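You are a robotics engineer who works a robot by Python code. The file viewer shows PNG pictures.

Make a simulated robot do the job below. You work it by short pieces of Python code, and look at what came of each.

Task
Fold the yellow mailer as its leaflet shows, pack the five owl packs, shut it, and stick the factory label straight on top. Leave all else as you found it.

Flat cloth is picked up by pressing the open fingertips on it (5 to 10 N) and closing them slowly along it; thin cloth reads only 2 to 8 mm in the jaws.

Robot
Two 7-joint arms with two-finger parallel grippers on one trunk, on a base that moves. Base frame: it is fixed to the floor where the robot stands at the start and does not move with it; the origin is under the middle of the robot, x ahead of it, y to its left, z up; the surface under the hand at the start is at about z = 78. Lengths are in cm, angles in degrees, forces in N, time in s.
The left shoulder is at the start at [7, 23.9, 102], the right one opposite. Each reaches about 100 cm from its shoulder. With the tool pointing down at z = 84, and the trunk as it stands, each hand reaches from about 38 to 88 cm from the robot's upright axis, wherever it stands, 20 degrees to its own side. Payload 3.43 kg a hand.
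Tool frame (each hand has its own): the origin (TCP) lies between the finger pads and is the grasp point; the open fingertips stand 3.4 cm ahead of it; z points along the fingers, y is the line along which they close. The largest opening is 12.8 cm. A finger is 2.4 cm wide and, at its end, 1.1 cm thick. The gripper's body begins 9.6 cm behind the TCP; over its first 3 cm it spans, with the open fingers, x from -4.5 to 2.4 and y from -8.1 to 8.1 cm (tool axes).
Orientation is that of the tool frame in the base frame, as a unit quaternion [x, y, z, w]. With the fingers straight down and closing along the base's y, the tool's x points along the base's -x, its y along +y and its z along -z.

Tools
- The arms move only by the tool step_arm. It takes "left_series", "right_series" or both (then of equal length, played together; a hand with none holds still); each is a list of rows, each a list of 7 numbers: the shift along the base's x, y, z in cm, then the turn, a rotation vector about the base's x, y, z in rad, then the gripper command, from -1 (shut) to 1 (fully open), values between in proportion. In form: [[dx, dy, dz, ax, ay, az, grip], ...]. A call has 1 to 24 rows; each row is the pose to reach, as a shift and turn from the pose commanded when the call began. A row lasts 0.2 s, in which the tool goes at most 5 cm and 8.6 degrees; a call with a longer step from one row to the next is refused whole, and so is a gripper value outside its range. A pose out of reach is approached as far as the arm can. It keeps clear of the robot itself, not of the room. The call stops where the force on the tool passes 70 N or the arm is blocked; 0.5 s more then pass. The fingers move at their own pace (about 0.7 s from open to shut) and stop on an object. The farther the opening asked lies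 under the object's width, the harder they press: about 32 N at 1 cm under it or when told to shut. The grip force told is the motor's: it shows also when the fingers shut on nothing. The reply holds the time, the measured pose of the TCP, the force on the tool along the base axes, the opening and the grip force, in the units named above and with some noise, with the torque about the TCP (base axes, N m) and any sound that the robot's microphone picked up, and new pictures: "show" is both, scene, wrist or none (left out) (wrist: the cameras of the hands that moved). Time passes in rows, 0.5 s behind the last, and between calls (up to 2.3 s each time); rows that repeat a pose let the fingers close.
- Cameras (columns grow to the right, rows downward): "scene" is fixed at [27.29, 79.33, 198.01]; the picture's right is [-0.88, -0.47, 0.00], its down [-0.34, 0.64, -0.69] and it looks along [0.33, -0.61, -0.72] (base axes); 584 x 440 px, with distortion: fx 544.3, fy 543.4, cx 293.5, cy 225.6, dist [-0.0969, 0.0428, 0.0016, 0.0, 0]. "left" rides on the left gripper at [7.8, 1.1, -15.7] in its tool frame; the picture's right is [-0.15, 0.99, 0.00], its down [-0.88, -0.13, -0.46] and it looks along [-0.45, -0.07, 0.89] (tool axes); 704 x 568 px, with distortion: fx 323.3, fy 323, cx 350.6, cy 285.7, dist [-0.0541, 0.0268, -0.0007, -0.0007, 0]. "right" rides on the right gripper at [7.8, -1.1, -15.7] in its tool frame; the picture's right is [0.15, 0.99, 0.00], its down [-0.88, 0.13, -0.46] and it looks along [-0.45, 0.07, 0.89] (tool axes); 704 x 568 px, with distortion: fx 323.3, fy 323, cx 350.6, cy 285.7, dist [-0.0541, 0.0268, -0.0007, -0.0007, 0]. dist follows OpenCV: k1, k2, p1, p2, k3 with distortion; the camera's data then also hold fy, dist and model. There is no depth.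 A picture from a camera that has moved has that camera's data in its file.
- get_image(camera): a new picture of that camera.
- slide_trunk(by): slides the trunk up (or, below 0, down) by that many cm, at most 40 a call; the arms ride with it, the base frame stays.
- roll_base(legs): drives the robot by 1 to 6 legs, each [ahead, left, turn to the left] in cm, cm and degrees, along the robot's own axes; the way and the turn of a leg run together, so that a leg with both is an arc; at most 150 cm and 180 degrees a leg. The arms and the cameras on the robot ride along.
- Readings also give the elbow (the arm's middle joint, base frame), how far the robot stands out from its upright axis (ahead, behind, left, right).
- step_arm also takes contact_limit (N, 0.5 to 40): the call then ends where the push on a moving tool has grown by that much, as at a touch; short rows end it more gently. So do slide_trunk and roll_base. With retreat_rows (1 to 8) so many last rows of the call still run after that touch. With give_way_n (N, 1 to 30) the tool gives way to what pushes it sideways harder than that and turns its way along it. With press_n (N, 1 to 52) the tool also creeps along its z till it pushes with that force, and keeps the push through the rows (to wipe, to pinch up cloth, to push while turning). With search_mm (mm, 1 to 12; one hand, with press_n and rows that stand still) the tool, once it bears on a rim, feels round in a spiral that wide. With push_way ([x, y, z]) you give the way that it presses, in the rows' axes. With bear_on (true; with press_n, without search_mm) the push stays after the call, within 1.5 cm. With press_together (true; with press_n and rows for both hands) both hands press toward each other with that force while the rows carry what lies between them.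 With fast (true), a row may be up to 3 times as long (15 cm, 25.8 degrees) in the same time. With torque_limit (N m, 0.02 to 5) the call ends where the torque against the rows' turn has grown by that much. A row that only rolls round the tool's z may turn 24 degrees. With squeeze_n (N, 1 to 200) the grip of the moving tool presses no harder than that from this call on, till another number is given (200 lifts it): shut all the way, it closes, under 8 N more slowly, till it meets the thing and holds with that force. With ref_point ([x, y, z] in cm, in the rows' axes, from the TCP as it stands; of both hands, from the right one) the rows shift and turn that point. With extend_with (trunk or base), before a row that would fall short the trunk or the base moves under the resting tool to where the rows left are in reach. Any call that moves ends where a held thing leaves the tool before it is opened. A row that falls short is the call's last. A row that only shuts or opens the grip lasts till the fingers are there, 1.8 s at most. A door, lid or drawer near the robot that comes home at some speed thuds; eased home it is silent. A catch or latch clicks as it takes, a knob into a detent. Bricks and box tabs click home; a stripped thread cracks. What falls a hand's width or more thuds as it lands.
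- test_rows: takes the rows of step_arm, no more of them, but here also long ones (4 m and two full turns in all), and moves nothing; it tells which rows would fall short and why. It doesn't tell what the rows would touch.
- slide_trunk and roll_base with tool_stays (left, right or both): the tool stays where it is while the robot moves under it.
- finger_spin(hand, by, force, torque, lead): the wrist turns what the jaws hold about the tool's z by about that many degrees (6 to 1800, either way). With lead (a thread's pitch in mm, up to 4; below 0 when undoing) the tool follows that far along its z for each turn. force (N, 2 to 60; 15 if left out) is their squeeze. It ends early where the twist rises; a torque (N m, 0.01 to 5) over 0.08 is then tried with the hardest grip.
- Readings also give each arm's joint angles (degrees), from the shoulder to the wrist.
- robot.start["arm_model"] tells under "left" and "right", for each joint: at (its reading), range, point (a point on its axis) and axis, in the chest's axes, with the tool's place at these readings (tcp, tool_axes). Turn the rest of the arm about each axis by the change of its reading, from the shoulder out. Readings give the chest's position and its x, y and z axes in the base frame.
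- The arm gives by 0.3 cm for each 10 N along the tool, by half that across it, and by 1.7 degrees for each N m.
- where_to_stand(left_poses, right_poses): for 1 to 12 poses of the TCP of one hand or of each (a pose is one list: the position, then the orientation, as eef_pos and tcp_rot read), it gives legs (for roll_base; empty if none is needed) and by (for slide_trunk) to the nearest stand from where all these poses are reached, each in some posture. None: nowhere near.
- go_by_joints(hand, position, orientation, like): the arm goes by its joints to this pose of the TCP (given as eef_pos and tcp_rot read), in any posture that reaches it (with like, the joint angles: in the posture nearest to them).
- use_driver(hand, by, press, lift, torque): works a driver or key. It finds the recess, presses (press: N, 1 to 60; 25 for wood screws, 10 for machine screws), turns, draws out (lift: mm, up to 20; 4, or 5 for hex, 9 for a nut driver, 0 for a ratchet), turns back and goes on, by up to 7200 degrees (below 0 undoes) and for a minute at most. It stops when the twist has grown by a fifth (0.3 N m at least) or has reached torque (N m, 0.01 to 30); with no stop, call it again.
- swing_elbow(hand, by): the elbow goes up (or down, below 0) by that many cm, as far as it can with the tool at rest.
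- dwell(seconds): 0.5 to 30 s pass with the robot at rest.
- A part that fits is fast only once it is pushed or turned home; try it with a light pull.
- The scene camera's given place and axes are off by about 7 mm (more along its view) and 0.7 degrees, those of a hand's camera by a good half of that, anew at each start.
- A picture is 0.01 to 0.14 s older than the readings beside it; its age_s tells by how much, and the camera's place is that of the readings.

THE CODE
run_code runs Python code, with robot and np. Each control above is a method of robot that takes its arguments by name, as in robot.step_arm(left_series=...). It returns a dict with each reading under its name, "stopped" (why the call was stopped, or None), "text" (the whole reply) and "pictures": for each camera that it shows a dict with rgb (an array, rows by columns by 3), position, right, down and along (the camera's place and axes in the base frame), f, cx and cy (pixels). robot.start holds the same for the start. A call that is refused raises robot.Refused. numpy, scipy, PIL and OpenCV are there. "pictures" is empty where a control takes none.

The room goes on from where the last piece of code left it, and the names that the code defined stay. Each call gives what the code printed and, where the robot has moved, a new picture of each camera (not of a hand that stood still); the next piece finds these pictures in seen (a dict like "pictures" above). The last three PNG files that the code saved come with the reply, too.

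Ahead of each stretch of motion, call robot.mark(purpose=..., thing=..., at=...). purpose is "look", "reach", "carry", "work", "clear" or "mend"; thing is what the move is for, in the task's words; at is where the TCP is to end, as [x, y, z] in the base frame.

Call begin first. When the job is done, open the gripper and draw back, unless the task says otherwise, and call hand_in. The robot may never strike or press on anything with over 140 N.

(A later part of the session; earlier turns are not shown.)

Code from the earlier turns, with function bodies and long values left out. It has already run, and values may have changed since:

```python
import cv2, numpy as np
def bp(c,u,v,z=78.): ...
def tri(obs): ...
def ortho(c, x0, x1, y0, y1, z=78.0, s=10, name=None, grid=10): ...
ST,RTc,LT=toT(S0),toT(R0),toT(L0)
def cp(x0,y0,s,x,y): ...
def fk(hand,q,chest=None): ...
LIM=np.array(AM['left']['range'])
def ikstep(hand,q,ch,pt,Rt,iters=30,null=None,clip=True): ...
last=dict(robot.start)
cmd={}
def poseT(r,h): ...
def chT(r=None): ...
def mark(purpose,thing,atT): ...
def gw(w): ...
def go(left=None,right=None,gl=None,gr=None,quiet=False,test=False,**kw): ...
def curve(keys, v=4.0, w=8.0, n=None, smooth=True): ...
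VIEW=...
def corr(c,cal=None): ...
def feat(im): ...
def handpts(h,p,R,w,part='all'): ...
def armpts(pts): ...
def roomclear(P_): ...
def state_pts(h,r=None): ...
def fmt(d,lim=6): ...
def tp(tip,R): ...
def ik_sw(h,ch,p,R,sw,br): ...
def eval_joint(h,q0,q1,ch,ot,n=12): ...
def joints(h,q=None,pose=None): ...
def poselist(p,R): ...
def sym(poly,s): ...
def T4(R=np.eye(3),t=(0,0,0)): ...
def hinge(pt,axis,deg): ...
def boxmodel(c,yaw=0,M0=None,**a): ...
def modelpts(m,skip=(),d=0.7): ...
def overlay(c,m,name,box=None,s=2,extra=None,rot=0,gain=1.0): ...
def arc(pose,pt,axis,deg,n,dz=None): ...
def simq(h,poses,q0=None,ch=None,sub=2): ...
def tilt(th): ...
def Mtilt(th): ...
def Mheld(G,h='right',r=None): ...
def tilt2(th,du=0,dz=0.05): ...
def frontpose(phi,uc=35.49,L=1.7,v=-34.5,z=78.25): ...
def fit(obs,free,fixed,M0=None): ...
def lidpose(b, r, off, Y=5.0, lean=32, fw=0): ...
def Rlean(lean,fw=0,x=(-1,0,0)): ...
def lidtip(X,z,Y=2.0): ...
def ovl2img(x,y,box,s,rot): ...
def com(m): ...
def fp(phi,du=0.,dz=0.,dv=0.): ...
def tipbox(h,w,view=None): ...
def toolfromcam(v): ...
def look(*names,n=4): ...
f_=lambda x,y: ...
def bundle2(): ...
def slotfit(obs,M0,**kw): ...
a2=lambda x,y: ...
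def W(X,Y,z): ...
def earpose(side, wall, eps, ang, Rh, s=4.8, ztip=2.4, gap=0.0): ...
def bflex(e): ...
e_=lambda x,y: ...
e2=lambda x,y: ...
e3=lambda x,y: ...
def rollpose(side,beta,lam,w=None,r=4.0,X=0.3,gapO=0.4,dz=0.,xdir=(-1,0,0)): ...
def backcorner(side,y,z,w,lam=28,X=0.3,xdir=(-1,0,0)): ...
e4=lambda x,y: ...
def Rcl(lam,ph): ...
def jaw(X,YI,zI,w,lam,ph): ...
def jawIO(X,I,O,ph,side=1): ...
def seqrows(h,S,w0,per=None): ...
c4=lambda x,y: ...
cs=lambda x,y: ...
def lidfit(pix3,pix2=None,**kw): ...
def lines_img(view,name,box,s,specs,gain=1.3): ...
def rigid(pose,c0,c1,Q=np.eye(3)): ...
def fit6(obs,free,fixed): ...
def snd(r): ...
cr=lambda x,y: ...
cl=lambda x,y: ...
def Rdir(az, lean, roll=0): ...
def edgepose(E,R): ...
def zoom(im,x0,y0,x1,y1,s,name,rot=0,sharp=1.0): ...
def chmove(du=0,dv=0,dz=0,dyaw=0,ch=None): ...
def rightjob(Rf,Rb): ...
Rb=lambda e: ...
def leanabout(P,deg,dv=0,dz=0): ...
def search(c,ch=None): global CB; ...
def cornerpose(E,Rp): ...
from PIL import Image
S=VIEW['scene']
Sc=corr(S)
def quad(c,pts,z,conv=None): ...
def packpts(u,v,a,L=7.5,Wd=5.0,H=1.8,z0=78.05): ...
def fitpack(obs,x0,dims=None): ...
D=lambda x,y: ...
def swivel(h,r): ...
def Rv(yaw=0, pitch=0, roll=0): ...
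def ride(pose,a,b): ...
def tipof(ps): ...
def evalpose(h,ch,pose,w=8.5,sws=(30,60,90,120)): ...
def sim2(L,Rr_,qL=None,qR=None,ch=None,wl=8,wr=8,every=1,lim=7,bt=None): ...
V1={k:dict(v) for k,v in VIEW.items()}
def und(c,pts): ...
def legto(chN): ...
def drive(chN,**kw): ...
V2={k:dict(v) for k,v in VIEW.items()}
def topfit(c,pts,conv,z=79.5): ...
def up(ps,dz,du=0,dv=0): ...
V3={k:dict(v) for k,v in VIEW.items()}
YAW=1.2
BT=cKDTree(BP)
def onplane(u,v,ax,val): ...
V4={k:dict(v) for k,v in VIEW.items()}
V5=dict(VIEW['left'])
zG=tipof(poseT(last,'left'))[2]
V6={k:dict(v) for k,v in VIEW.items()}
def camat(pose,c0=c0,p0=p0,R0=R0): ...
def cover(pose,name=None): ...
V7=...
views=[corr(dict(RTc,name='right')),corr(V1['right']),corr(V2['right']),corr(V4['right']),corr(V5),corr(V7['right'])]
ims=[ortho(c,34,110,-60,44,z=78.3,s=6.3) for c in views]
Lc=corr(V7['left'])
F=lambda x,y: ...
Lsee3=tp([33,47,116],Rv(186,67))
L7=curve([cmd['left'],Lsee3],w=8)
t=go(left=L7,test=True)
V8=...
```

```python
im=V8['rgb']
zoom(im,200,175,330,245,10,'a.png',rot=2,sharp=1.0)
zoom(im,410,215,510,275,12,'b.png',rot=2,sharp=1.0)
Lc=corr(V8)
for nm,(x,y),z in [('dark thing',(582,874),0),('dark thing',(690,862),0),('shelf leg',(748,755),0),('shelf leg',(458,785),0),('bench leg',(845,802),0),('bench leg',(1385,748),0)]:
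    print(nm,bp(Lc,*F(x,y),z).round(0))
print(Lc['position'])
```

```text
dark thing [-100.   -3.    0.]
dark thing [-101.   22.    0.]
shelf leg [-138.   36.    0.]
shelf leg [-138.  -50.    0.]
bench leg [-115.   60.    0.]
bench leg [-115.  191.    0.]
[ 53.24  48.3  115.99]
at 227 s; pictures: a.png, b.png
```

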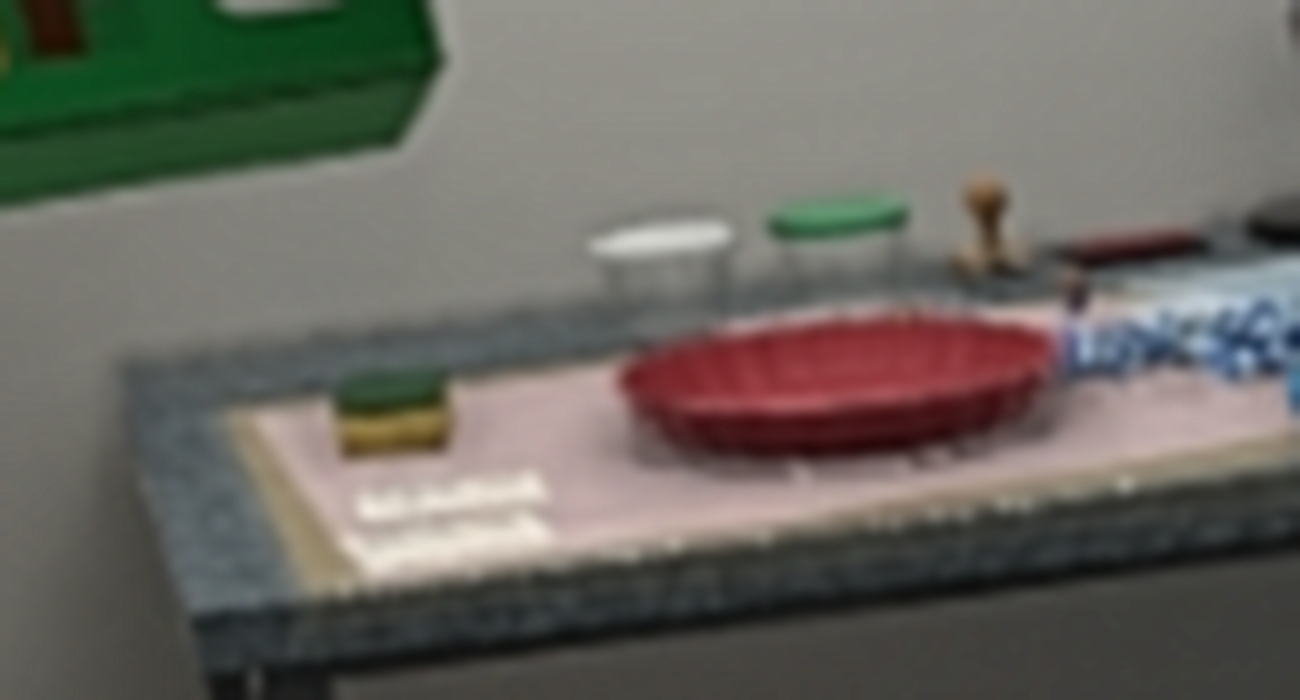

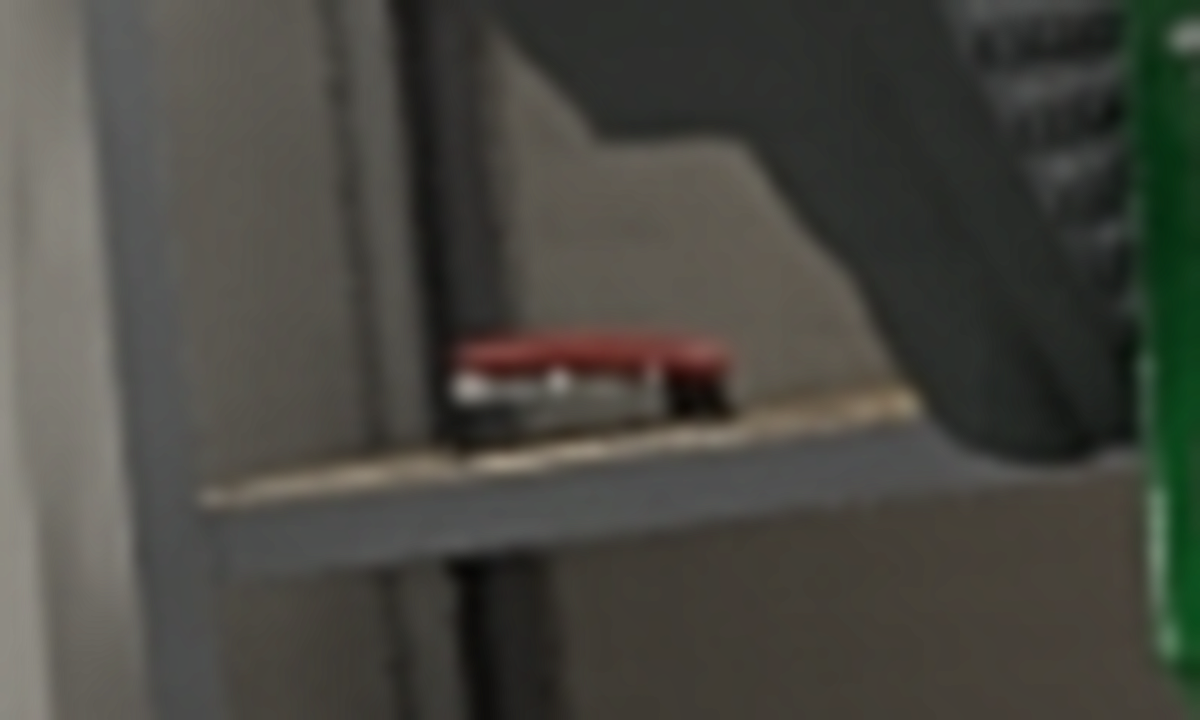

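```python
Lmid=tp([35,44,110],Rv(184,51))
L8=curve([cmd['left'],Lmid],w=7)
mark('carry','green owl pack into the mailer',Lmid[0])
r=go(left=L8,show='none'); snd(r)
look('left',n=20); V9=dict(VIEW['left'])
Image.fromarray(np.rot90(cv2.resize(VIEW['left']['rgb'][:440],None,fx=2,fy=2,interpolation=cv2.INTER_LANCZOS4),2)).save('a.png')
```

```text
t 228.2 stopped: None {"left joints allow a turn about the tool's z of": [220.0, -120.0], 'stops so far': 1}
  left tip [ 35.05  44.   109.98] z [-0.78 -0.05 -0.63] F [ 0.1   0.35 -0.1 ] M [0.01 0.   0.01] w 7.29 17.9 el [ 35.81  67.45 143.37] q [  86   80 -119  122  -68   95   49]
  right tip [ 42.81 -28.16  89.55] z [ 0.37 -0.   -0.93] F [-1.21 -0.49  0.3 ] M [-0.01  0.01  0.  ] w 8.3 0.0 el [  3.97 -45.54 112.86] q [-22  39 -19 136  14 -80  34]
SOUND: []
at 228 s; pictures: scene, left, a.png
```

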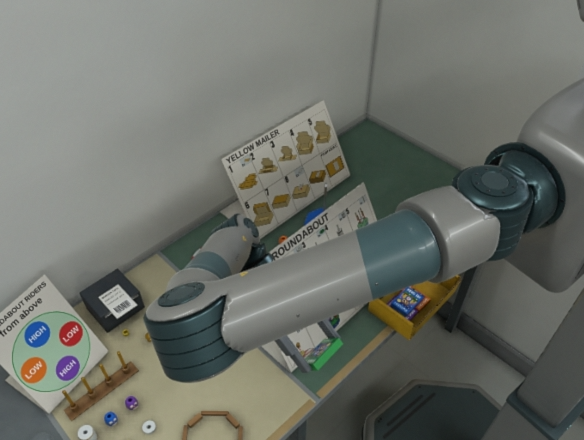

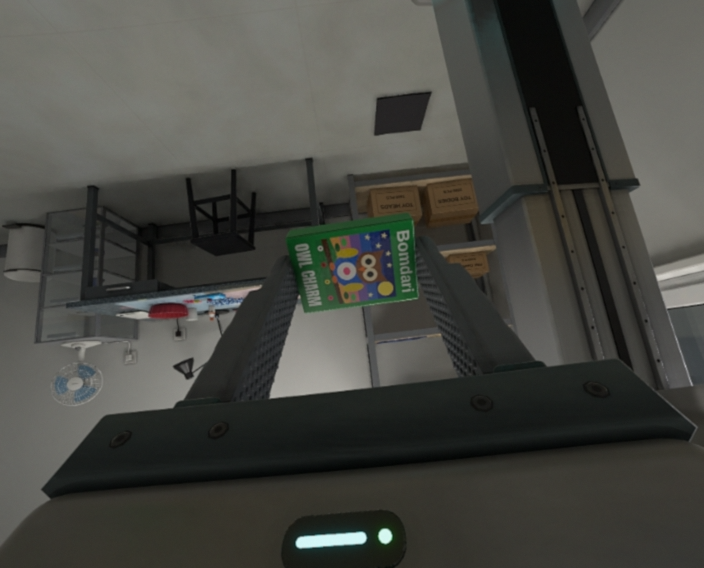

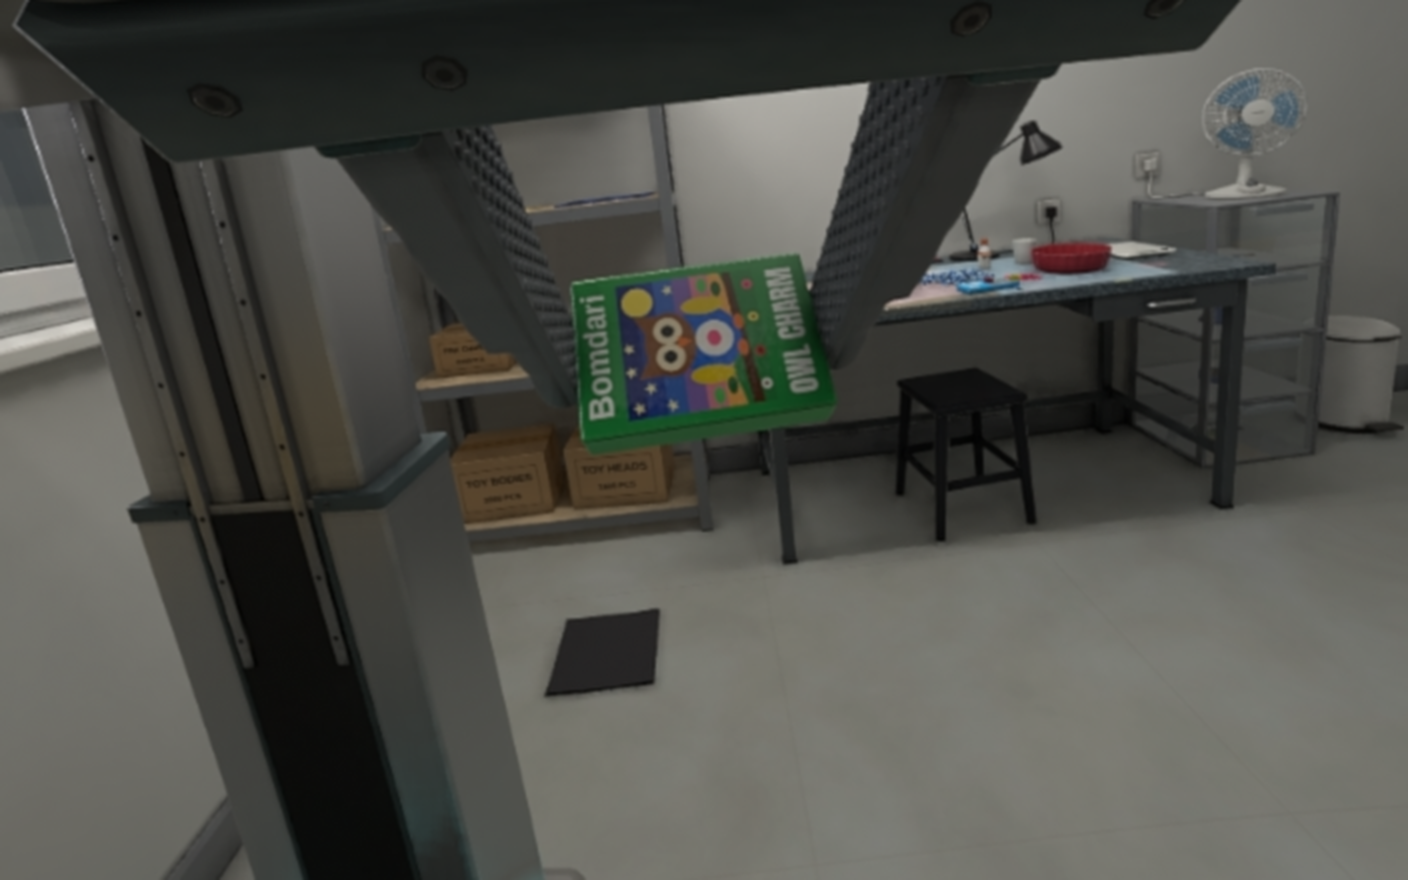

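```python
print(tipof(cmd['left']),tipof(poseT(last,'left')))
PG=tp([41.35,-5.8,zG+0.45+0.05],Rv(90+YAW,0))
Lk=[cmd['left'],tp([38,30,99],Rv(140,25)),tp([40.3,12,90],Rv(100,4)),tp([41,-2,88.2],Rv(91.5,0)),up(PG,6.3,-0.15,0.2),up(PG,1.3),PG]
L9=curve(Lk,v=4.0,w=8); print(len(L9))
qL,qR=sim2(L9,None,wl=7.5,every=1)
t=go(left=L9,test=True)
```

```text
[ 35.  44. 110.] [ 35.05  44.   109.98]
20
0  L tip [ 35.2  43.1 109.1] el [ 37.  67. 143.] q [  86   77 -119  124  -71   93   49]  {}
   pair 41.9
1  L tip [ 35.6  41.3 107.4] el [ 40.  66. 142.] q [  84   73 -120  127  -76   90   49]  {}
   pair 41.5
2  L tip [ 36.   39.3 105.7] el [ 42.  64. 142.] q [  83   69 -120  130  -81   87   51]  {}
   pair 41.0
3  L tip [ 36.5  37.2 104. ] el [ 45.  62. 141.] q [  81   64 -120  133  -87   84   53]  {}
   pair 40.6
4  L tip [ 36.9  35.  102.4] el [ 48.  60. 139.] q [  79   59 -121  135  -93   83   56]  {}
   pair 40.1
5  L tip [ 37.4  32.7 100.8] el [ 51.  57. 138.] q [  77   54 -121  137 -100   82   59]  {}
   pair 39.6
6  L tip [37.9 30.3 99.2] el [ 53.  54. 136.] q [  75   48 -122  138 -107   83   62]  {}
   pair 39.1
7  L tip [38.4 27.6 97.5] el [ 55.  51. 134.] q [  73   43 -122  138 -112   82   61]  {}
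   pair 35.5
8  L tip [38.8 24.8 95.7] el [ 56.  48. 133.] q [  71   39 -122  137 -117   82   59]  {}
   pair 32.1
9  L tip [39.2 21.8 94. ] el [ 57.  45. 131.] q [  69   34 -123  136 -122   81   56]  {'box': 6.3}
   pair 28.9
10  L tip [39.6 18.7 92.3] el [ 58.  42. 129.] q [  68   30 -123  134 -126   81   54]  {'box': 5.2}
   pair 26.0
11  L tip [40.  15.4 91. ] el [ 58.  40. 128.] q [  67   26 -124  133 -130   80   51]  {'box': 3.2}
   pair 23.4
12  L tip [40.3 12.  90. ] el [ 59.  37. 127.] q [  66   22 -125  131 -134   79   47]  {'box': 2.5}
   pair 21.0
13  L tip [40.5  8.1 89.5] el [ 59.  33. 127.] q [  65   18 -123  127 -132   78   46]  {'box': 2.3}
   pair 17.7
14  L tip [40.7  4.3 89.1] el [ 59.  30. 126.] q [  65   13 -122  124 -131   78   44]  {'box': 2.3}
   pair 14.3
15  L tip [40.9  0.4 88.7] el [ 59.  27. 126.] q [  65    9 -120  119 -129   77   42]  {'box': 2.3}
   pair 11.0
16  L tip [41.1 -3.3 87.7] el [ 59.  24. 125.] q [  64    5 -120  114 -128   75   39]  {'box': 2.2}
   pair 7.6
17  L tip [41.2 -5.6 84.9] el [ 57.  22. 124.] q [  61    2 -120  107 -128   73   37]  {'table': 6.9, 'owlleaf': 6.5, 'box': 1.9}
   pair 5.3
18  L tip [41.3 -5.8 81.1] el [ 56.  21. 122.] q [  58    1 -122  102 -130   70   34]  {'table': 3.1, 'owlleaf': 4.5, 'box': 1.5}
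   pair 5.2
19  L tip [41.4 -5.8 79. ] el [ 55.  21. 121.] q [  57    1 -123   98 -131   68   33]  {'table': 1.0, 'owlleaf': 3.6, 'box': 0.7}
   pair 5.2
test: every row is in reach
at 228 s; pictures: scene
```

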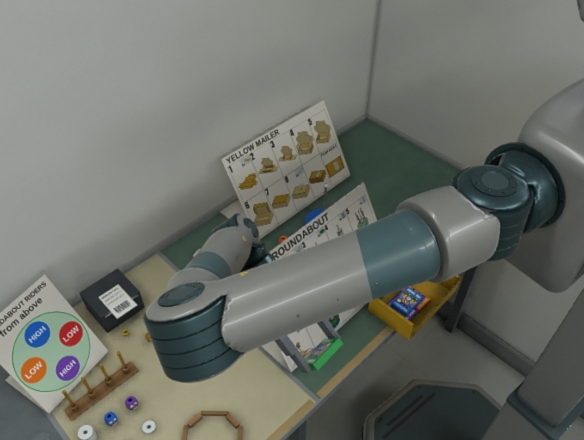

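```python
mark('carry','green owl pack into the mailer',PG[0])
r=go(left=L9,show='none'); snd(r)
look('left','right',n=6); V10={k:dict(v) for k,v in VIEW.items()}
```

```text
t 233.4 stopped: None {"left joints allow a turn about the tool's z of": [220.0, -180.0], 'stops so far': 1}
  left tip [41.24 -5.5  79.  ] z [ 0. -0. -1.] F [ 0.13 -0.07  0.8 ] M [ 0.   -0.01  0.03] w 7.29 17.9 el [ 55.62  21.39 120.62] q [  57    1 -124  100 -132   68   35]
  right tip [ 42.76 -28.41  89.58] z [ 0.37  0.   -0.93] F [-0.75  0.39 -0.3 ] M [0.01 0.01 0.01] w 8.3 0.1 el [  3.97 -45.54 112.86] q [-22  39 -20 136  14 -80  34]
SOUND: []
at 233 s; pictures: scene, left
```

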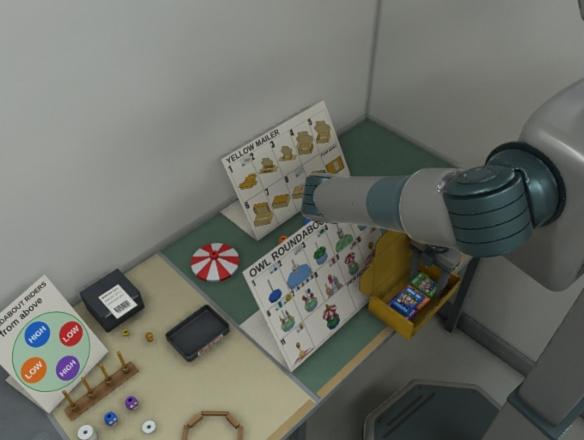

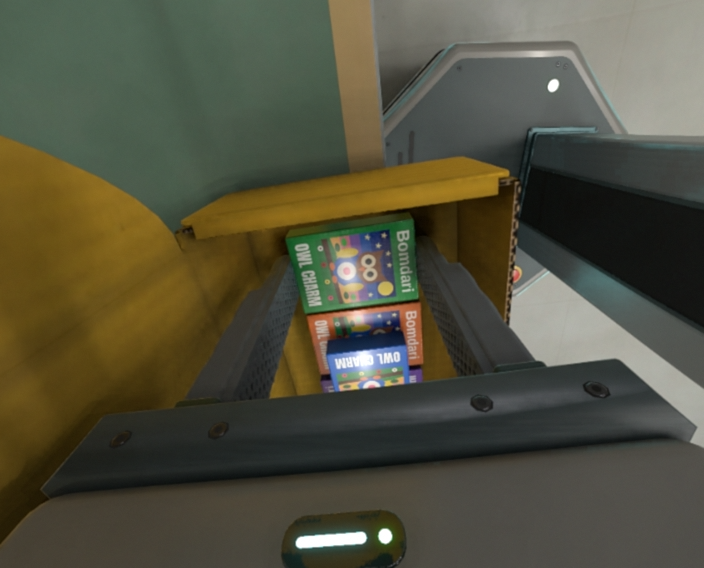

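```python
Lsee4=tp([65,90,123],Rv(78,28))
Lk=[PG,up(PG,5.5,-0.15,0.2),tp([40.8,0,89],Rv(91,0)),tp([41,20,95],Rv(89,5)),tp([48,50,107],Rv(85,15)),Lsee4]
L10=[PG]+curve(Lk,v=4.8,w=8); print(len(L10))
qL,qR=sim2(L10,None,wl=list(np.interp(range(40),[0,9,16],[8.5,8.5,12.8])),every=3)
```

```text
26
0  L tip [41.4 -5.8 79. ] el [ 56.  21. 121.] q [  57    1 -123   99 -131   67   34]  {'table': 1.0, 'owlleaf': 3.1, 'box': 0.7}
   pair 5.2
3  L tip [40.8 -1.  88.5] el [ 59.  25. 126.] q [  65    7 -121  118 -129   75   41]  {'box': 2.4}
   pair 10.0
6  L tip [40.9 12.4 92.9] el [ 60.  36. 131.] q [  71   22 -127  135 -132   77   40]  {'box': 2.4}
   pair 22.4
9  L tip [41.5 25.8 97.1] el [ 53.  53. 133.] q [  70   47 -120  143 -131   83   19] ERR1.2 {}
   pair 34.9
12  L tip [ 44.5  38.6 102.3] el [ 35.  65. 132.] q [  29   71  -60  143 -124   97  -19] ERR1.7 {}
   pair 40.9
15  L tip [ 48.4  51.2 107.5] el [ 28.  69. 145.] q [  26   91  -52  139 -119   85  -36]  {}
   pair 43.0
18  L tip [ 52.7  63.7 112.5] el [ 24.  69. 152.] q [  28  102  -51  125 -112   75  -57]  {}
   pair 43.0
21  L tip [ 57.9  75.9 117.4] el [ 24.  69. 153.] q [  29  102  -46  105 -108   74  -80]  {}
   pair 42.9
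24  L tip [ 63.8  87.8 122.1] el [ 28.  69. 146.] q [  32   91  -33   79 -115   82 -105]  {}
   pair 43.3
25  L tip [ 65.  90. 123.] el [ 30.  69. 144.] q [  35   87  -29   73 -120   84 -111]  {}
   pair 42.9
at 233 s; pictures: none, as the robot has not moved
```

```python
Lk=[PG,up(PG,5.5,-0.15,0.2),tp([40.8,0,89],Rv(91,0)),tp([41.3,16,96],Rv(90,0)),tp([46,26,104],Rv(89,4))]
L10=[PG]+curve(Lk,v=4.6,w=8); print(len(L10))
qL,qR=sim2(L10,None,wl=8.6,every=2)
for sw in (70,95,120):
    q1=ik_sw('left',chT(),*Lsee4,sw,1); print(sw,np.round(q1), eval_joint('left',qL,q1,chT(),{'box':BT}))
```

```text
12
0  L tip [41.4 -5.8 79. ] el [ 56.  21. 121.] q [  57    1 -123   99 -131   67   34]  {'table': 1.0, 'owlleaf': 3.1, 'box': 0.7}
   pair 5.2
2  L tip [41.1 -5.1 85.6] el [ 58.  22. 124.] q [  63    2 -121  109 -128   73   38]  {'owlleaf': 6.4, 'box': 1.9}
   pair 5.8
4  L tip [40.8  2.3 90.2] el [ 60.  28. 127.] q [  67   11 -122  124 -130   76   41]  {'box': 2.4}
   pair 13.2
6  L tip [41.  10.4 93.4] el [ 60.  36. 131.] q [  71   22 -125  135 -133   76   41]  {'box': 2.2}
   pair 21.5
8  L tip [41.7 18.1 97.3] el [ 54.  49. 128.] q [  62   40 -108  140 -127   86   21] ERR1.8 {'box': 3.4}
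   pair 29.5
10  L tip [ 44.9  24.5 102.5] el [ 42.  54. 120.] q [  32   47  -57  140 -119  112   -6] ERR3.0 {}
   pair 36.1
11  L tip [ 46.  26. 104.] el [ 42.  55. 120.] q [  31   48  -52  140 -116  115   -9] ERR2.9 {}
   pair 37.8
Traceback (most recent call last):
  File "code188", line 6, in <module>
    q1=ik_sw('left',chT(),*Lsee4,sw,1); print(sw,np.round(q1), eval_joint('left',qL,q1,chT(),{'box':BT}))
                                                 ~~~~~~~~^^^^
TypeError: loop of ufunc does not support argument 0 of type NoneType which has no callable rint method
at 233 s; pictures: none, as the robot has not moved
```

```python
print(LIM.tolist())
Lk=[PG,up(PG,5.5,-0.15,0.2),tp([40.6,0,89.5],Rv(91,0)),tp([40,8,96],Rv(90,0))]
L10=[PG]+curve(Lk,v=4.6,w=8); print(len(L10))
qL,qR=sim2(L10,None,wl=8.6,every=2)
sols=[]
for seed in ([35,87,-29,73,-120,84,-111],[70,87,-70,73,-110,70,-100],[100,87,-110,73,-100,55,-90],[120,90,-130,73,-100,50,-80]):
    q1,e,pts=ikstep('left',seed,chT(),*Lsee4,iters=80); sols.append(q1); print(np.round(q1),round(e,2),pts[3],eval_joint('left',qL,q1,chT(),{'box':BT}))
```

```text
[[-66.0, 170.0], [-23.0, 147.0], [-147.0, 147.0], [2.0, 144.0], [-164.0, 164.0], [-115.0, 115.0], [-172.0, 172.0]]
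8
0  L tip [41.4 -5.8 79. ] el [ 56.  21. 121.] q [  57    1 -123   99 -131   67   34]  {'table': 1.0, 'owlleaf': 3.1, 'box': 0.7}
   pair 5.2
2  L tip [41.2 -5.5 85. ] el [ 58.  21. 124.] q [  62    2 -121  108 -128   73   37]  {'table': 6.9, 'owlleaf': 6.1, 'box': 1.8}
   pair 5.5
4  L tip [40.6  0.4 89.8] el [ 60.  26. 127.] q [  66    9 -121  122 -129   76   42]  {'box': 2.6}
   pair 11.3
6  L tip [40.1  6.3 94.7] el [ 61.  32. 130.] q [  71   16 -122  134 -129   79   44]  {'box': 3.3}
   pair 17.7
7  L tip [40.  8. 96.] el [ 61.  33. 131.] q [  72   18 -122  137 -129   79   44]  {'box': 3.4}
   pair 19.6
[  35.   87.  -29.   73. -120.   84. -111.] 0.0 [ 29.8   68.86 144.22] (np.float64(1.2268569668900238), np.float64(24.51087174095539), {'table': np.float64(16.00270327814779), 'wall': np.float64(53.930754873264114), 'back': np.float64(23.900407003581307), 'sill': np.float64(48.73951028769088), 'owlleaf': np.float64(0.31265118619323506), 'yleaf': np.float64(20.468957612032284), 'pole': np.float64(17.603163137314265), 'box': np.float64(0.4799309708785828)})
[  72.   89.  -69.   73. -117.   82. -110.] 0.0 [ 29.72  68.89 145.36] (np.float64(1.2166895586802173), np.float64(25.521773829545143), {'table': np.float64(16.588843596684328), 'wall': np.float64(54.19884412581749), 'back': np.float64(20.283501800464478), 'sill': np.float64(49.01935162346708), 'owlleaf': np.float64(0.2518259111830428), 'yleaf': np.float64(21.18867556140828), 'pole': np.float64(18.794405460788376), 'box': np.float64(1.3653303145948839)})
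[ 107.   89. -106.   73. -116.   82. -110.] 0.0 [ 29.7   68.9  145.94] (np.float64(1.2221849177207076), np.float64(26.094537057596963), {'table': np.float64(16.90890751130202), 'wall': np.float64(54.19884412581749), 'back': np.float64(18.361226249769643), 'sill': np.float64(49.01935162346708), 'owlleaf': np.float64(0.21585882604403303), 'yleaf': np.float64(22.5892655226306), 'pole': np.float64(20.77218384565833), 'box': np.float64(0.29841093844558747)})
[ 126.   88. -125.   73. -115.   81. -109.] 0.0 [ 29.69  68.89 146.3 ] (np.float64(1.2273831808086084), np.float64(25.95938354433553), {'table': np.float64(16.909650311294996), 'wall': np.float64(54.19884412581749), 'back': np.float64(18.08114146374831), 'sill': np.float64(49.01935162346708), 'owlleaf': np.float64(0.14023175564464715), 'yleaf': np.float64(23.56736432985445), 'pole': np.float64(21.261034057131884), 'box': np.float64(1.3653303145948839)})
at 233 s; pictures: none, as the robot has not moved
```

```python
Lk=[PG,up(PG,5.5,-0.15,0.2),tp([40.7,0,88],Rv(91,0)),tp([41.5,17,90],Rv(90,0)),tp([45,38,93],Rv(87,4)),tp([52,60,103],Rv(83,14)),Lsee4]
L10=[PG]+curve(Lk,v=4.85,w=8); print(len(L10))
wl=list(np.interp(range(len(L10)),[0,9,16],[8.5,8.5,12.8]))
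qL,qR=sim2(L10,None,wl=wl,every=2)
```

```text
26
0  L tip [41.4 -5.8 79. ] el [ 56.  21. 121.] q [  57    1 -123   99 -131   67   34]  {'table': 1.0, 'owlleaf': 3.1, 'box': 0.7}
   pair 5.2
2  L tip [41.  -4.6 85.9] el [ 58.  22. 124.] q [  63    3 -121  110 -128   73   38]  {'owlleaf': 6.6, 'box': 2.0}
   pair 6.3
4  L tip [40.8  4.2 88.7] el [ 59.  30. 127.] q [  66   13 -124  124 -133   75   41]  {'box': 2.3}
   pair 15.2
6  L tip [41.3 13.5 89.6] el [ 59.  40. 129.] q [  69   26 -129  132 -139   72   38]  {'box': 1.7}
   pair 24.5
8  L tip [42.1 22.9 90.7] el [ 56.  49. 134.] q [  74   39 -136  137 -144   67   30]  {'box': 6.2}
   pair 33.5
10  L tip [43.7 32.1 91.9] el [ 51.  57. 139.] q [  82   53 -145  137 -144   60   17]  {'owlleaf': 7.0}
   pair 39.6
12  L tip [45.8 41.2 93.9] el [ 42.  64. 143.] q [  89   69 -145  134 -137   59   -6]  {'owlleaf': 5.7}
   pair 41.2
14  L tip [48.3 49.8 97.5] el [ 33.  68. 144.] q [ 101   83 -146  130 -127   64  -30]  {}
   pair 42.5
16  L tip [ 51.2  57.8 101.8] el [ 26.  69. 143.] q [ 111   94 -141  124 -120   74  -51]  {}
   pair 42.7
18  L tip [ 54.2  65.8 106.2] el [ 23.  70. 142.] q [ 115   98 -134  116 -118   80  -68]  {}
   pair 42.4
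20  L tip [ 57.3  73.5 111. ] el [ 23.  70. 142.] q [ 117   99 -128  105 -117   83  -82]  {}
   pair 42.5
22  L tip [ 60.6  81.  116.1] el [ 25.  70. 143.] q [ 120   96 -123   93 -117   84  -94]  {}
   pair 42.7
24  L tip [ 64.   88.1 121.5] el [ 28.  69. 145.] q [ 121   90 -121   78 -116   82 -106]  {}
   pair 43.1
25  L tip [ 65.  90. 123.] el [ 30.  69. 146.] q [ 122   88 -121   73 -116   81 -110]  {}
   pair 43.1
at 233 s; pictures: none, as the robot has not moved
```

```python
mark('look','fifth owl pack',Lsee4[0])
gl=[gw(w) for w in wl]
r=go(left=L10[:13],gl=gl[:13],show='none',quiet=True)
if not r['stopped']: r=go(left=L10[13:],gl=gl[13:],show='none')
snd(r)
look('left',n=20); V11=dict(VIEW['left'])
Image.fromarray(np.rot90(cv2.resize(VIEW['left']['rgb'][:440],None,fx=2,fy=2,interpolation=cv2.INTER_LANCZOS4),2)).save('a.png')
```

```text
t 241.2 stopped: None {"left joints allow a turn about the tool's z of": [60.0, -280.0], 'stops so far': 1}
  left tip [ 65.18  90.38 122.93] z [ 0.1   0.46 -0.88] F [0.35 0.22 0.9 ] M [ 0.02 -0.    0.03] w 12.79 0.0 el [ 29.64  69.21 145.54] q [  91   89  -88   74 -117   82 -110]
  right tip [ 42.8  -28.15  89.57] z [ 0.37 -0.   -0.93] F [ 0.56 -0.45  1.  ] M [-0.01 -0.04  0.01] w 8.3 0.0 el [  3.86 -45.73 112.84] q [-21  39 -19 136  14 -80  34]
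SOUND: []
at 241 s; pictures: scene, left, a.png
```

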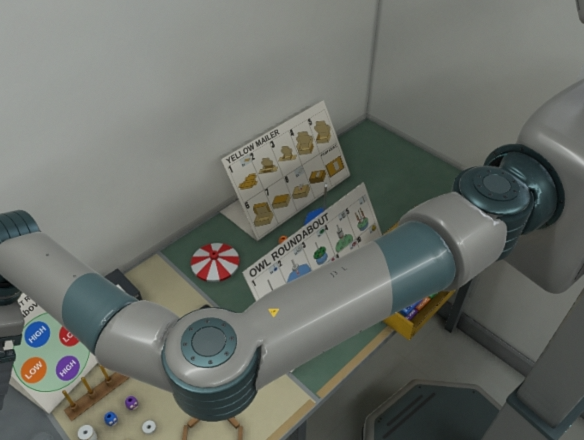

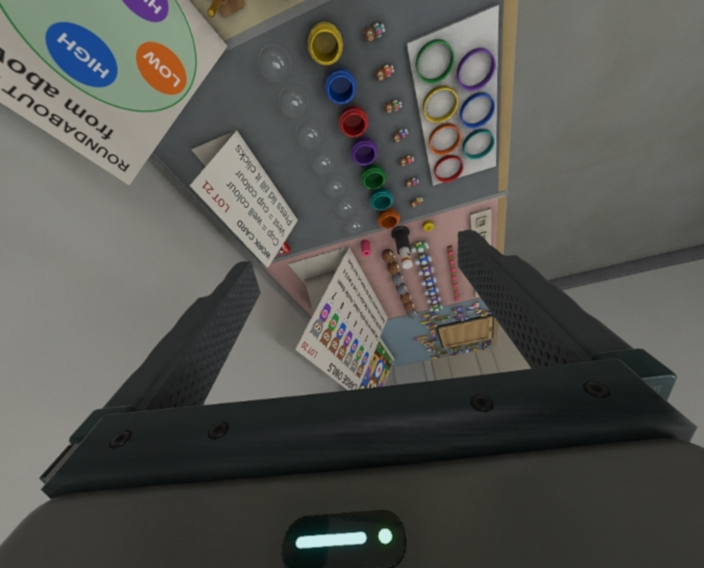

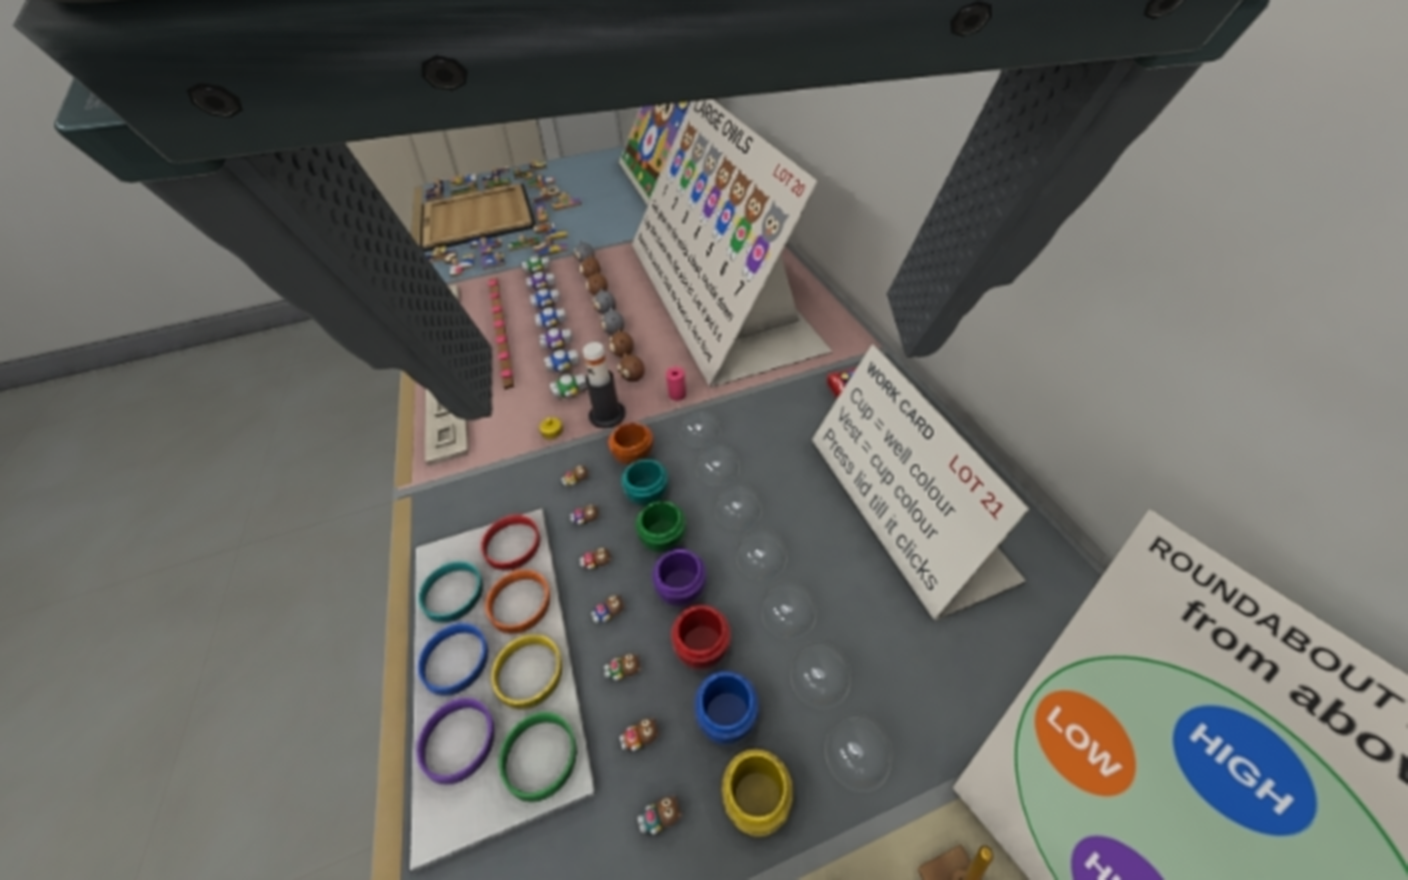

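```python
zoom(V11['rgb'],260,215,330,285,12,'a.png',rot=2,sharp=0.8)
Lc=corr(V11)
print('red',[bp(Lc,*F(x,y),79.2).round(1) for x,y in [(828,376),(836,396),(850,376)]])
wc=[bp(Lc,*F(x,y),78.1) for x,y in [(935,617),(812,440),(1024,578)]]; print('work card bottom, foot',np.round(wc,1))
lo=[bp(Lc,*F(x,y),78.1) for x,y in [(712,382),(632,243),(830,350)]]; print('large owls bottom, foot',np.round(lo,1))
L7c=corr(V7['left'])
print('wc top left',tri([(Lc,*F(872,346)),(L7c,*F(1368,263))]))
print('lo top right',tri([(Lc,*F(816,180)),(L7c,*F(1322,128))]))
print('lo bottom right',tri([(Lc,*F(712,382)),(L7c,*F(1168,322))]))
print('glue top',tri([(Lc,*F(594,350)),(L7c,*F(1060,258))]),'pink',tri([(Lc,*F(676,372)),(L7c,*F(1131,303))]))
print('riders top',tri([(Lc,*F(1148,510)),(Sc,*cp(0,255,4,-75,255))]))
print('wall',bp(Lc,*F(1070,535),78.1),bp(Lc,*F(830,300),78.1))
```

```text
red [array([ 93.8, 131.7,  79.2]), array([ 92.9, 127.9,  79.2]), array([ 96.4, 130.5,  79.2])]
work card bottom, foot [[ 87.6  99.2  78.1]
 [ 87.3 123.3  78.1]
 [ 97.6  99.3  78.1]]
large owls bottom, foot [[ 79.8 137.9  78.1]
 [ 79.3 180.3  78.1]
 [ 97.3 137.6  78.1]]
wc top left (array([ 93.89, 122.87,  90.52]), [np.float64(0.12471757254359013), np.float64(0.12471757254359309)])
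lo top right (array([ 93.9 , 137.21, 104.57]), [np.float64(0.16320948273357624), np.float64(0.16320948273357483)])
lo bottom right (array([ 79.27, 136.73,  79.19]), [np.float64(0.19809322936752596), np.float64(0.19809322936754878)])
glue top (array([ 65.2 , 137.41,  88.72]), [np.float64(0.14896628060866765), np.float64(0.14896628060864647)]) pink (array([ 74.77, 137.65,  81.75]), [np.float64(0.24264728463986224), np.float64(0.24264728463986762)])
riders top (array([ 84.36,  86.13, 111.56]), [np.float64(0.628042370557152), np.float64(0.6280423705571349)])
wall [105.11 101.41  78.1 ] [103.25 148.52  78.1 ]
at 241 s; pictures: a.png
```

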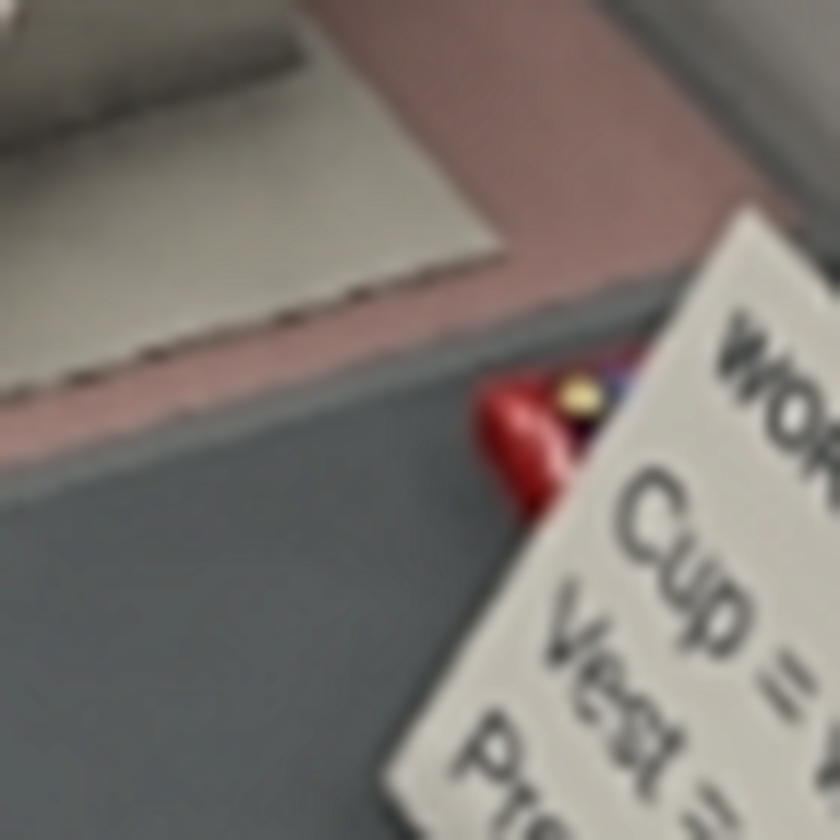

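```python
c6=corr(V6['right']); c3=corr(V3['right']); c7=corr(V7['right'])
print('leg foot',bp(c6,497,66,0),bp(c6,510,55,0),bp(c3,485,150,0),bp(c3,492,141,0),bp(c7,603,72,0),bp(c7,612,61,0))
print('right leg',bp(c3,158,88,0),bp(c7,272,5,0))
zoom(V6['right']['rgb'],440,20,704,260,4,'a.png',sharp=0.3)
zoom(S['rgb'],250,370,380,440,8,'b.png',sharp=0.3)
print(last['stands out'])
# base outline from the left camera's picture over the box
c=corr(V10['left'])
for z in (15,20,25): print(z,[bp(c,x,y,z)[:2].round(0).tolist() for x,y in [(384,112),(452,44),(573,42),(626,132),(522,308)]])
```

```text
leg foot [46.33 37.45  0.  ] [43.6  39.45  0.  ] [46.19 37.91  0.  ] [43.57 38.94 -0.  ] [46.26 37.62  0.  ] [43.67 38.11  0.  ]
right leg [ 44.78 -52.35   0.  ] [ 45.28 -52.52   0.  ]
[52.0, 29.9, 93.5, 58.3]
15 [[33.0, -15.0], [18.0, -26.0], [-8.0, -23.0], [-24.0, -4.0], [-5.0, 43.0]]
20 [[33.0, -14.0], [19.0, -25.0], [-5.0, -22.0], [-20.0, -4.0], [-2.0, 39.0]]
25 [[34.0, -14.0], [20.0, -24.0], [-2.0, -22.0], [-16.0, -5.0], [1.0, 36.0]]
at 241 s; pictures: a.png, b.png
```

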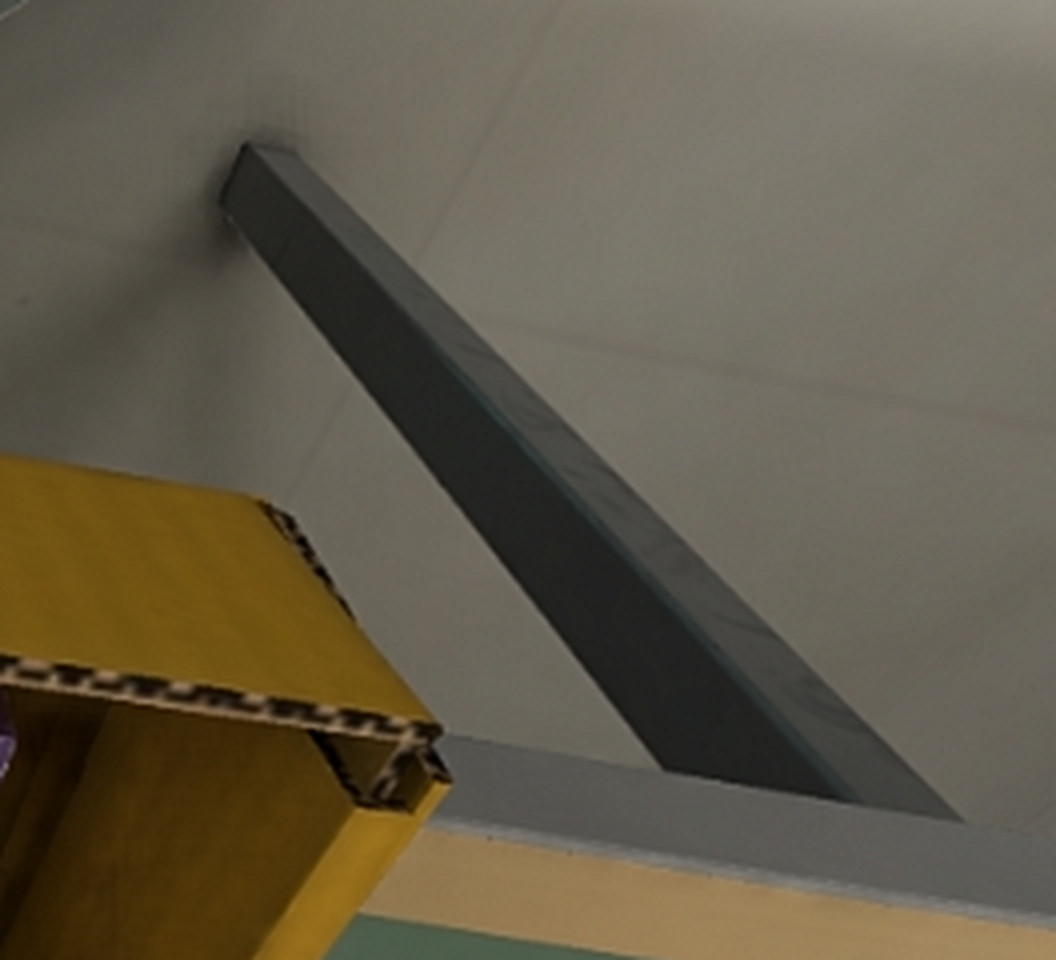

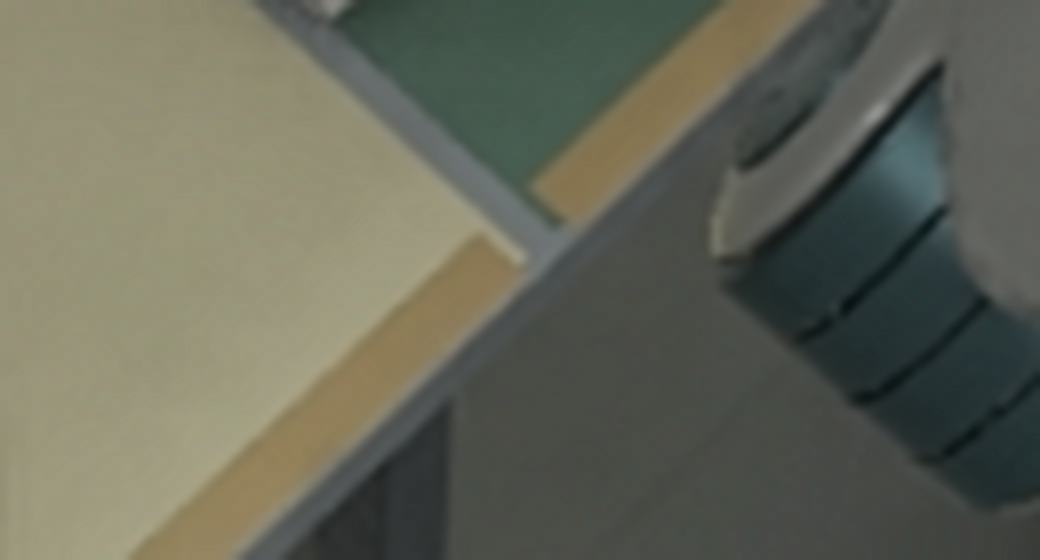

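```python
chA=(np.array([9,45,145.5]),chT()[1]); chR=(np.array([19,92,145.5]),chT()[1])
# right hand's ride
for ch in [chmove(-1.5,20),chA,(0.5*(chA[0]+chR[0]),chA[1]),chR]:
    p,R,pts,_=fk('right',last['right_joint angles'],ch); A=np.concatenate([handpts('right',p,R,8.3),armpts(pts)]); d=roomclear(A); d['box']=BT.query(A)[0].min(); print(p,fmt(d,10))
mark('reach','red owl pack',cmd['left'][0]+[10,47,0])
r=drive(chA,tool_stays='left'); snd(r)
```

```text
[39.93 -8.12 92.86] {'box': 4.9}
[38.6  12.79 93.09] {'box': 5.2}
[43.6  36.29 93.09] {'owlleaf': 9.2}
[48.6  59.79 93.09] {}
t 250.1 stopped: None {'stops so far': 1}
  left tip [ 65.38  90.12 123.06] z [ 0.1   0.46 -0.88] F [ 0.12  1.29 -0.5 ] M [-0.01 -0.    0.  ] w 12.79 0.1 el [ 41.57 104.34 145.59] q [  89   68  -86  119 -110  112  -49]
  right tip [39.99 12.7  89.54] z [ 0.37 -0.   -0.93] F [ 0.32  0.31 -0.1 ] M [0.02 0.03 0.01] w 8.3 0.0 el [  0.89  -4.79 113.18] q [-22  39 -19 136  14 -80  34]
chest [  9.1   44.79 145.53] -6.183836705245407
SOUND: []
at 250 s; pictures: scene, right, left
```

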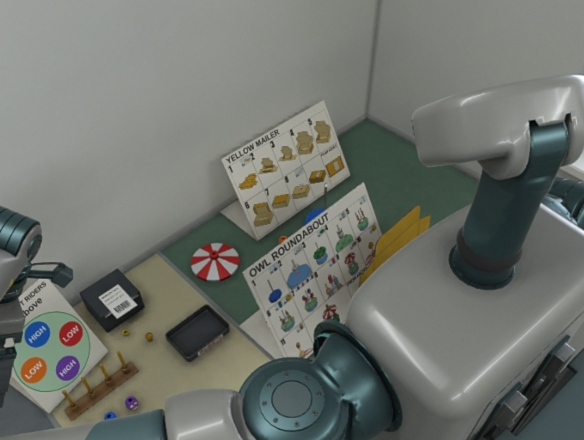

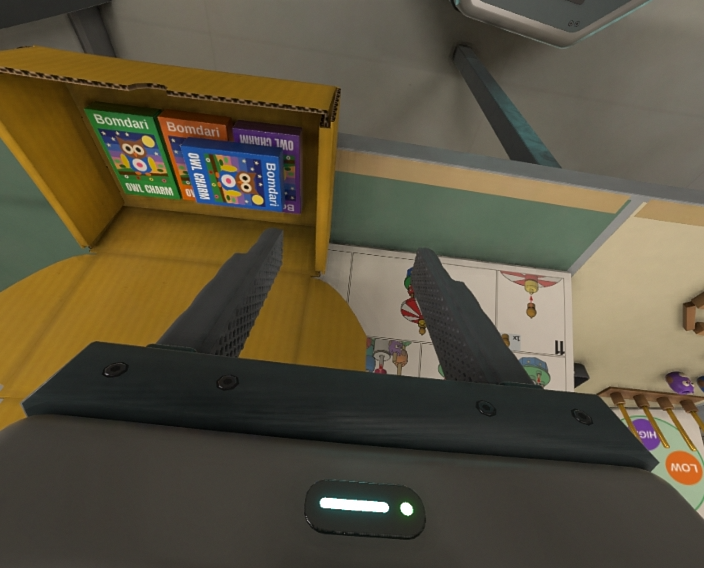

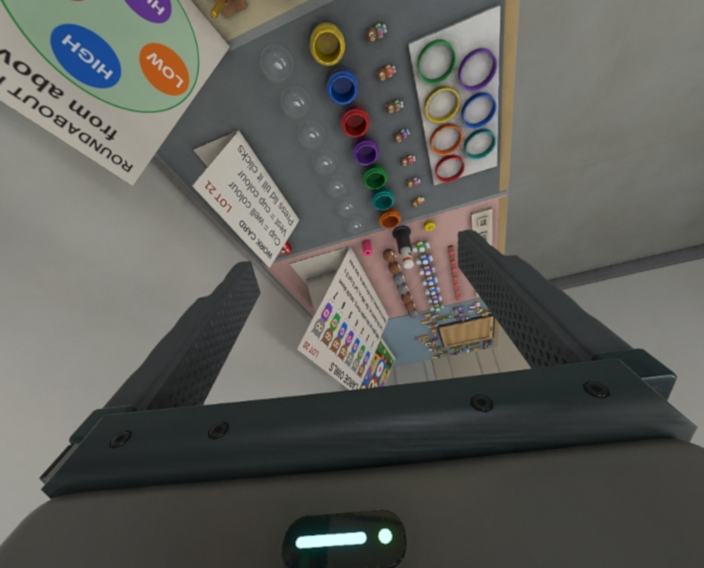

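```python
look('right',n=4); c=corr(VIEW['right']); V12=dict(VIEW['right'])
print('leg',bp(c,462,46,0),bp(c,472,50,0))
for z in (5,10,15,20): print(z,[bp(c,x,y,z)[:2].round(1).tolist() for x,y in [(456,6),(563,46),(645,2)]])
```

```text
leg [44.01 38.39  0.  ] [44.46 41.34  0.  ]
5 [[35.9, 32.8], [39.5, 61.8], [30.0, 74.5]]
10 [[35.4, 31.7], [38.8, 59.3], [29.8, 71.3]]
15 [[34.9, 30.6], [38.1, 56.7], [29.6, 68.2]]
20 [[34.4, 29.6], [37.4, 54.2], [29.4, 65.0]]
at 250 s; pictures: none, as the robot has not moved
```

```python
r=drive(chR); snd(r)
look('left',n=12); V13=dict(VIEW['left'])
```

```text
t 253.5 stopped: None {'stops so far': 1}
  left tip [ 75.81 136.91 123.01] z [ 0.1   0.46 -0.88] F [-0.76  0.08  0.1 ] M [-0.03  0.   -0.04] w 12.79 0.0 el [ 51.95 150.84 145.52] q [  89   68  -86  119 -110  112  -50]
  right tip [49.99 59.73 89.67] z [ 0.37 -0.   -0.93] F [ 0.28 -0.23  0.1 ] M [-0.02 -0.04  0.01] w 8.3 0.1 el [ 10.76  42.44 112.58] q [-22  39 -20 136  14 -80  34]
chest [ 19.37  91.86 145.57] -6.540439993612431
SOUND: []
at 253 s; pictures: scene, right, left
```

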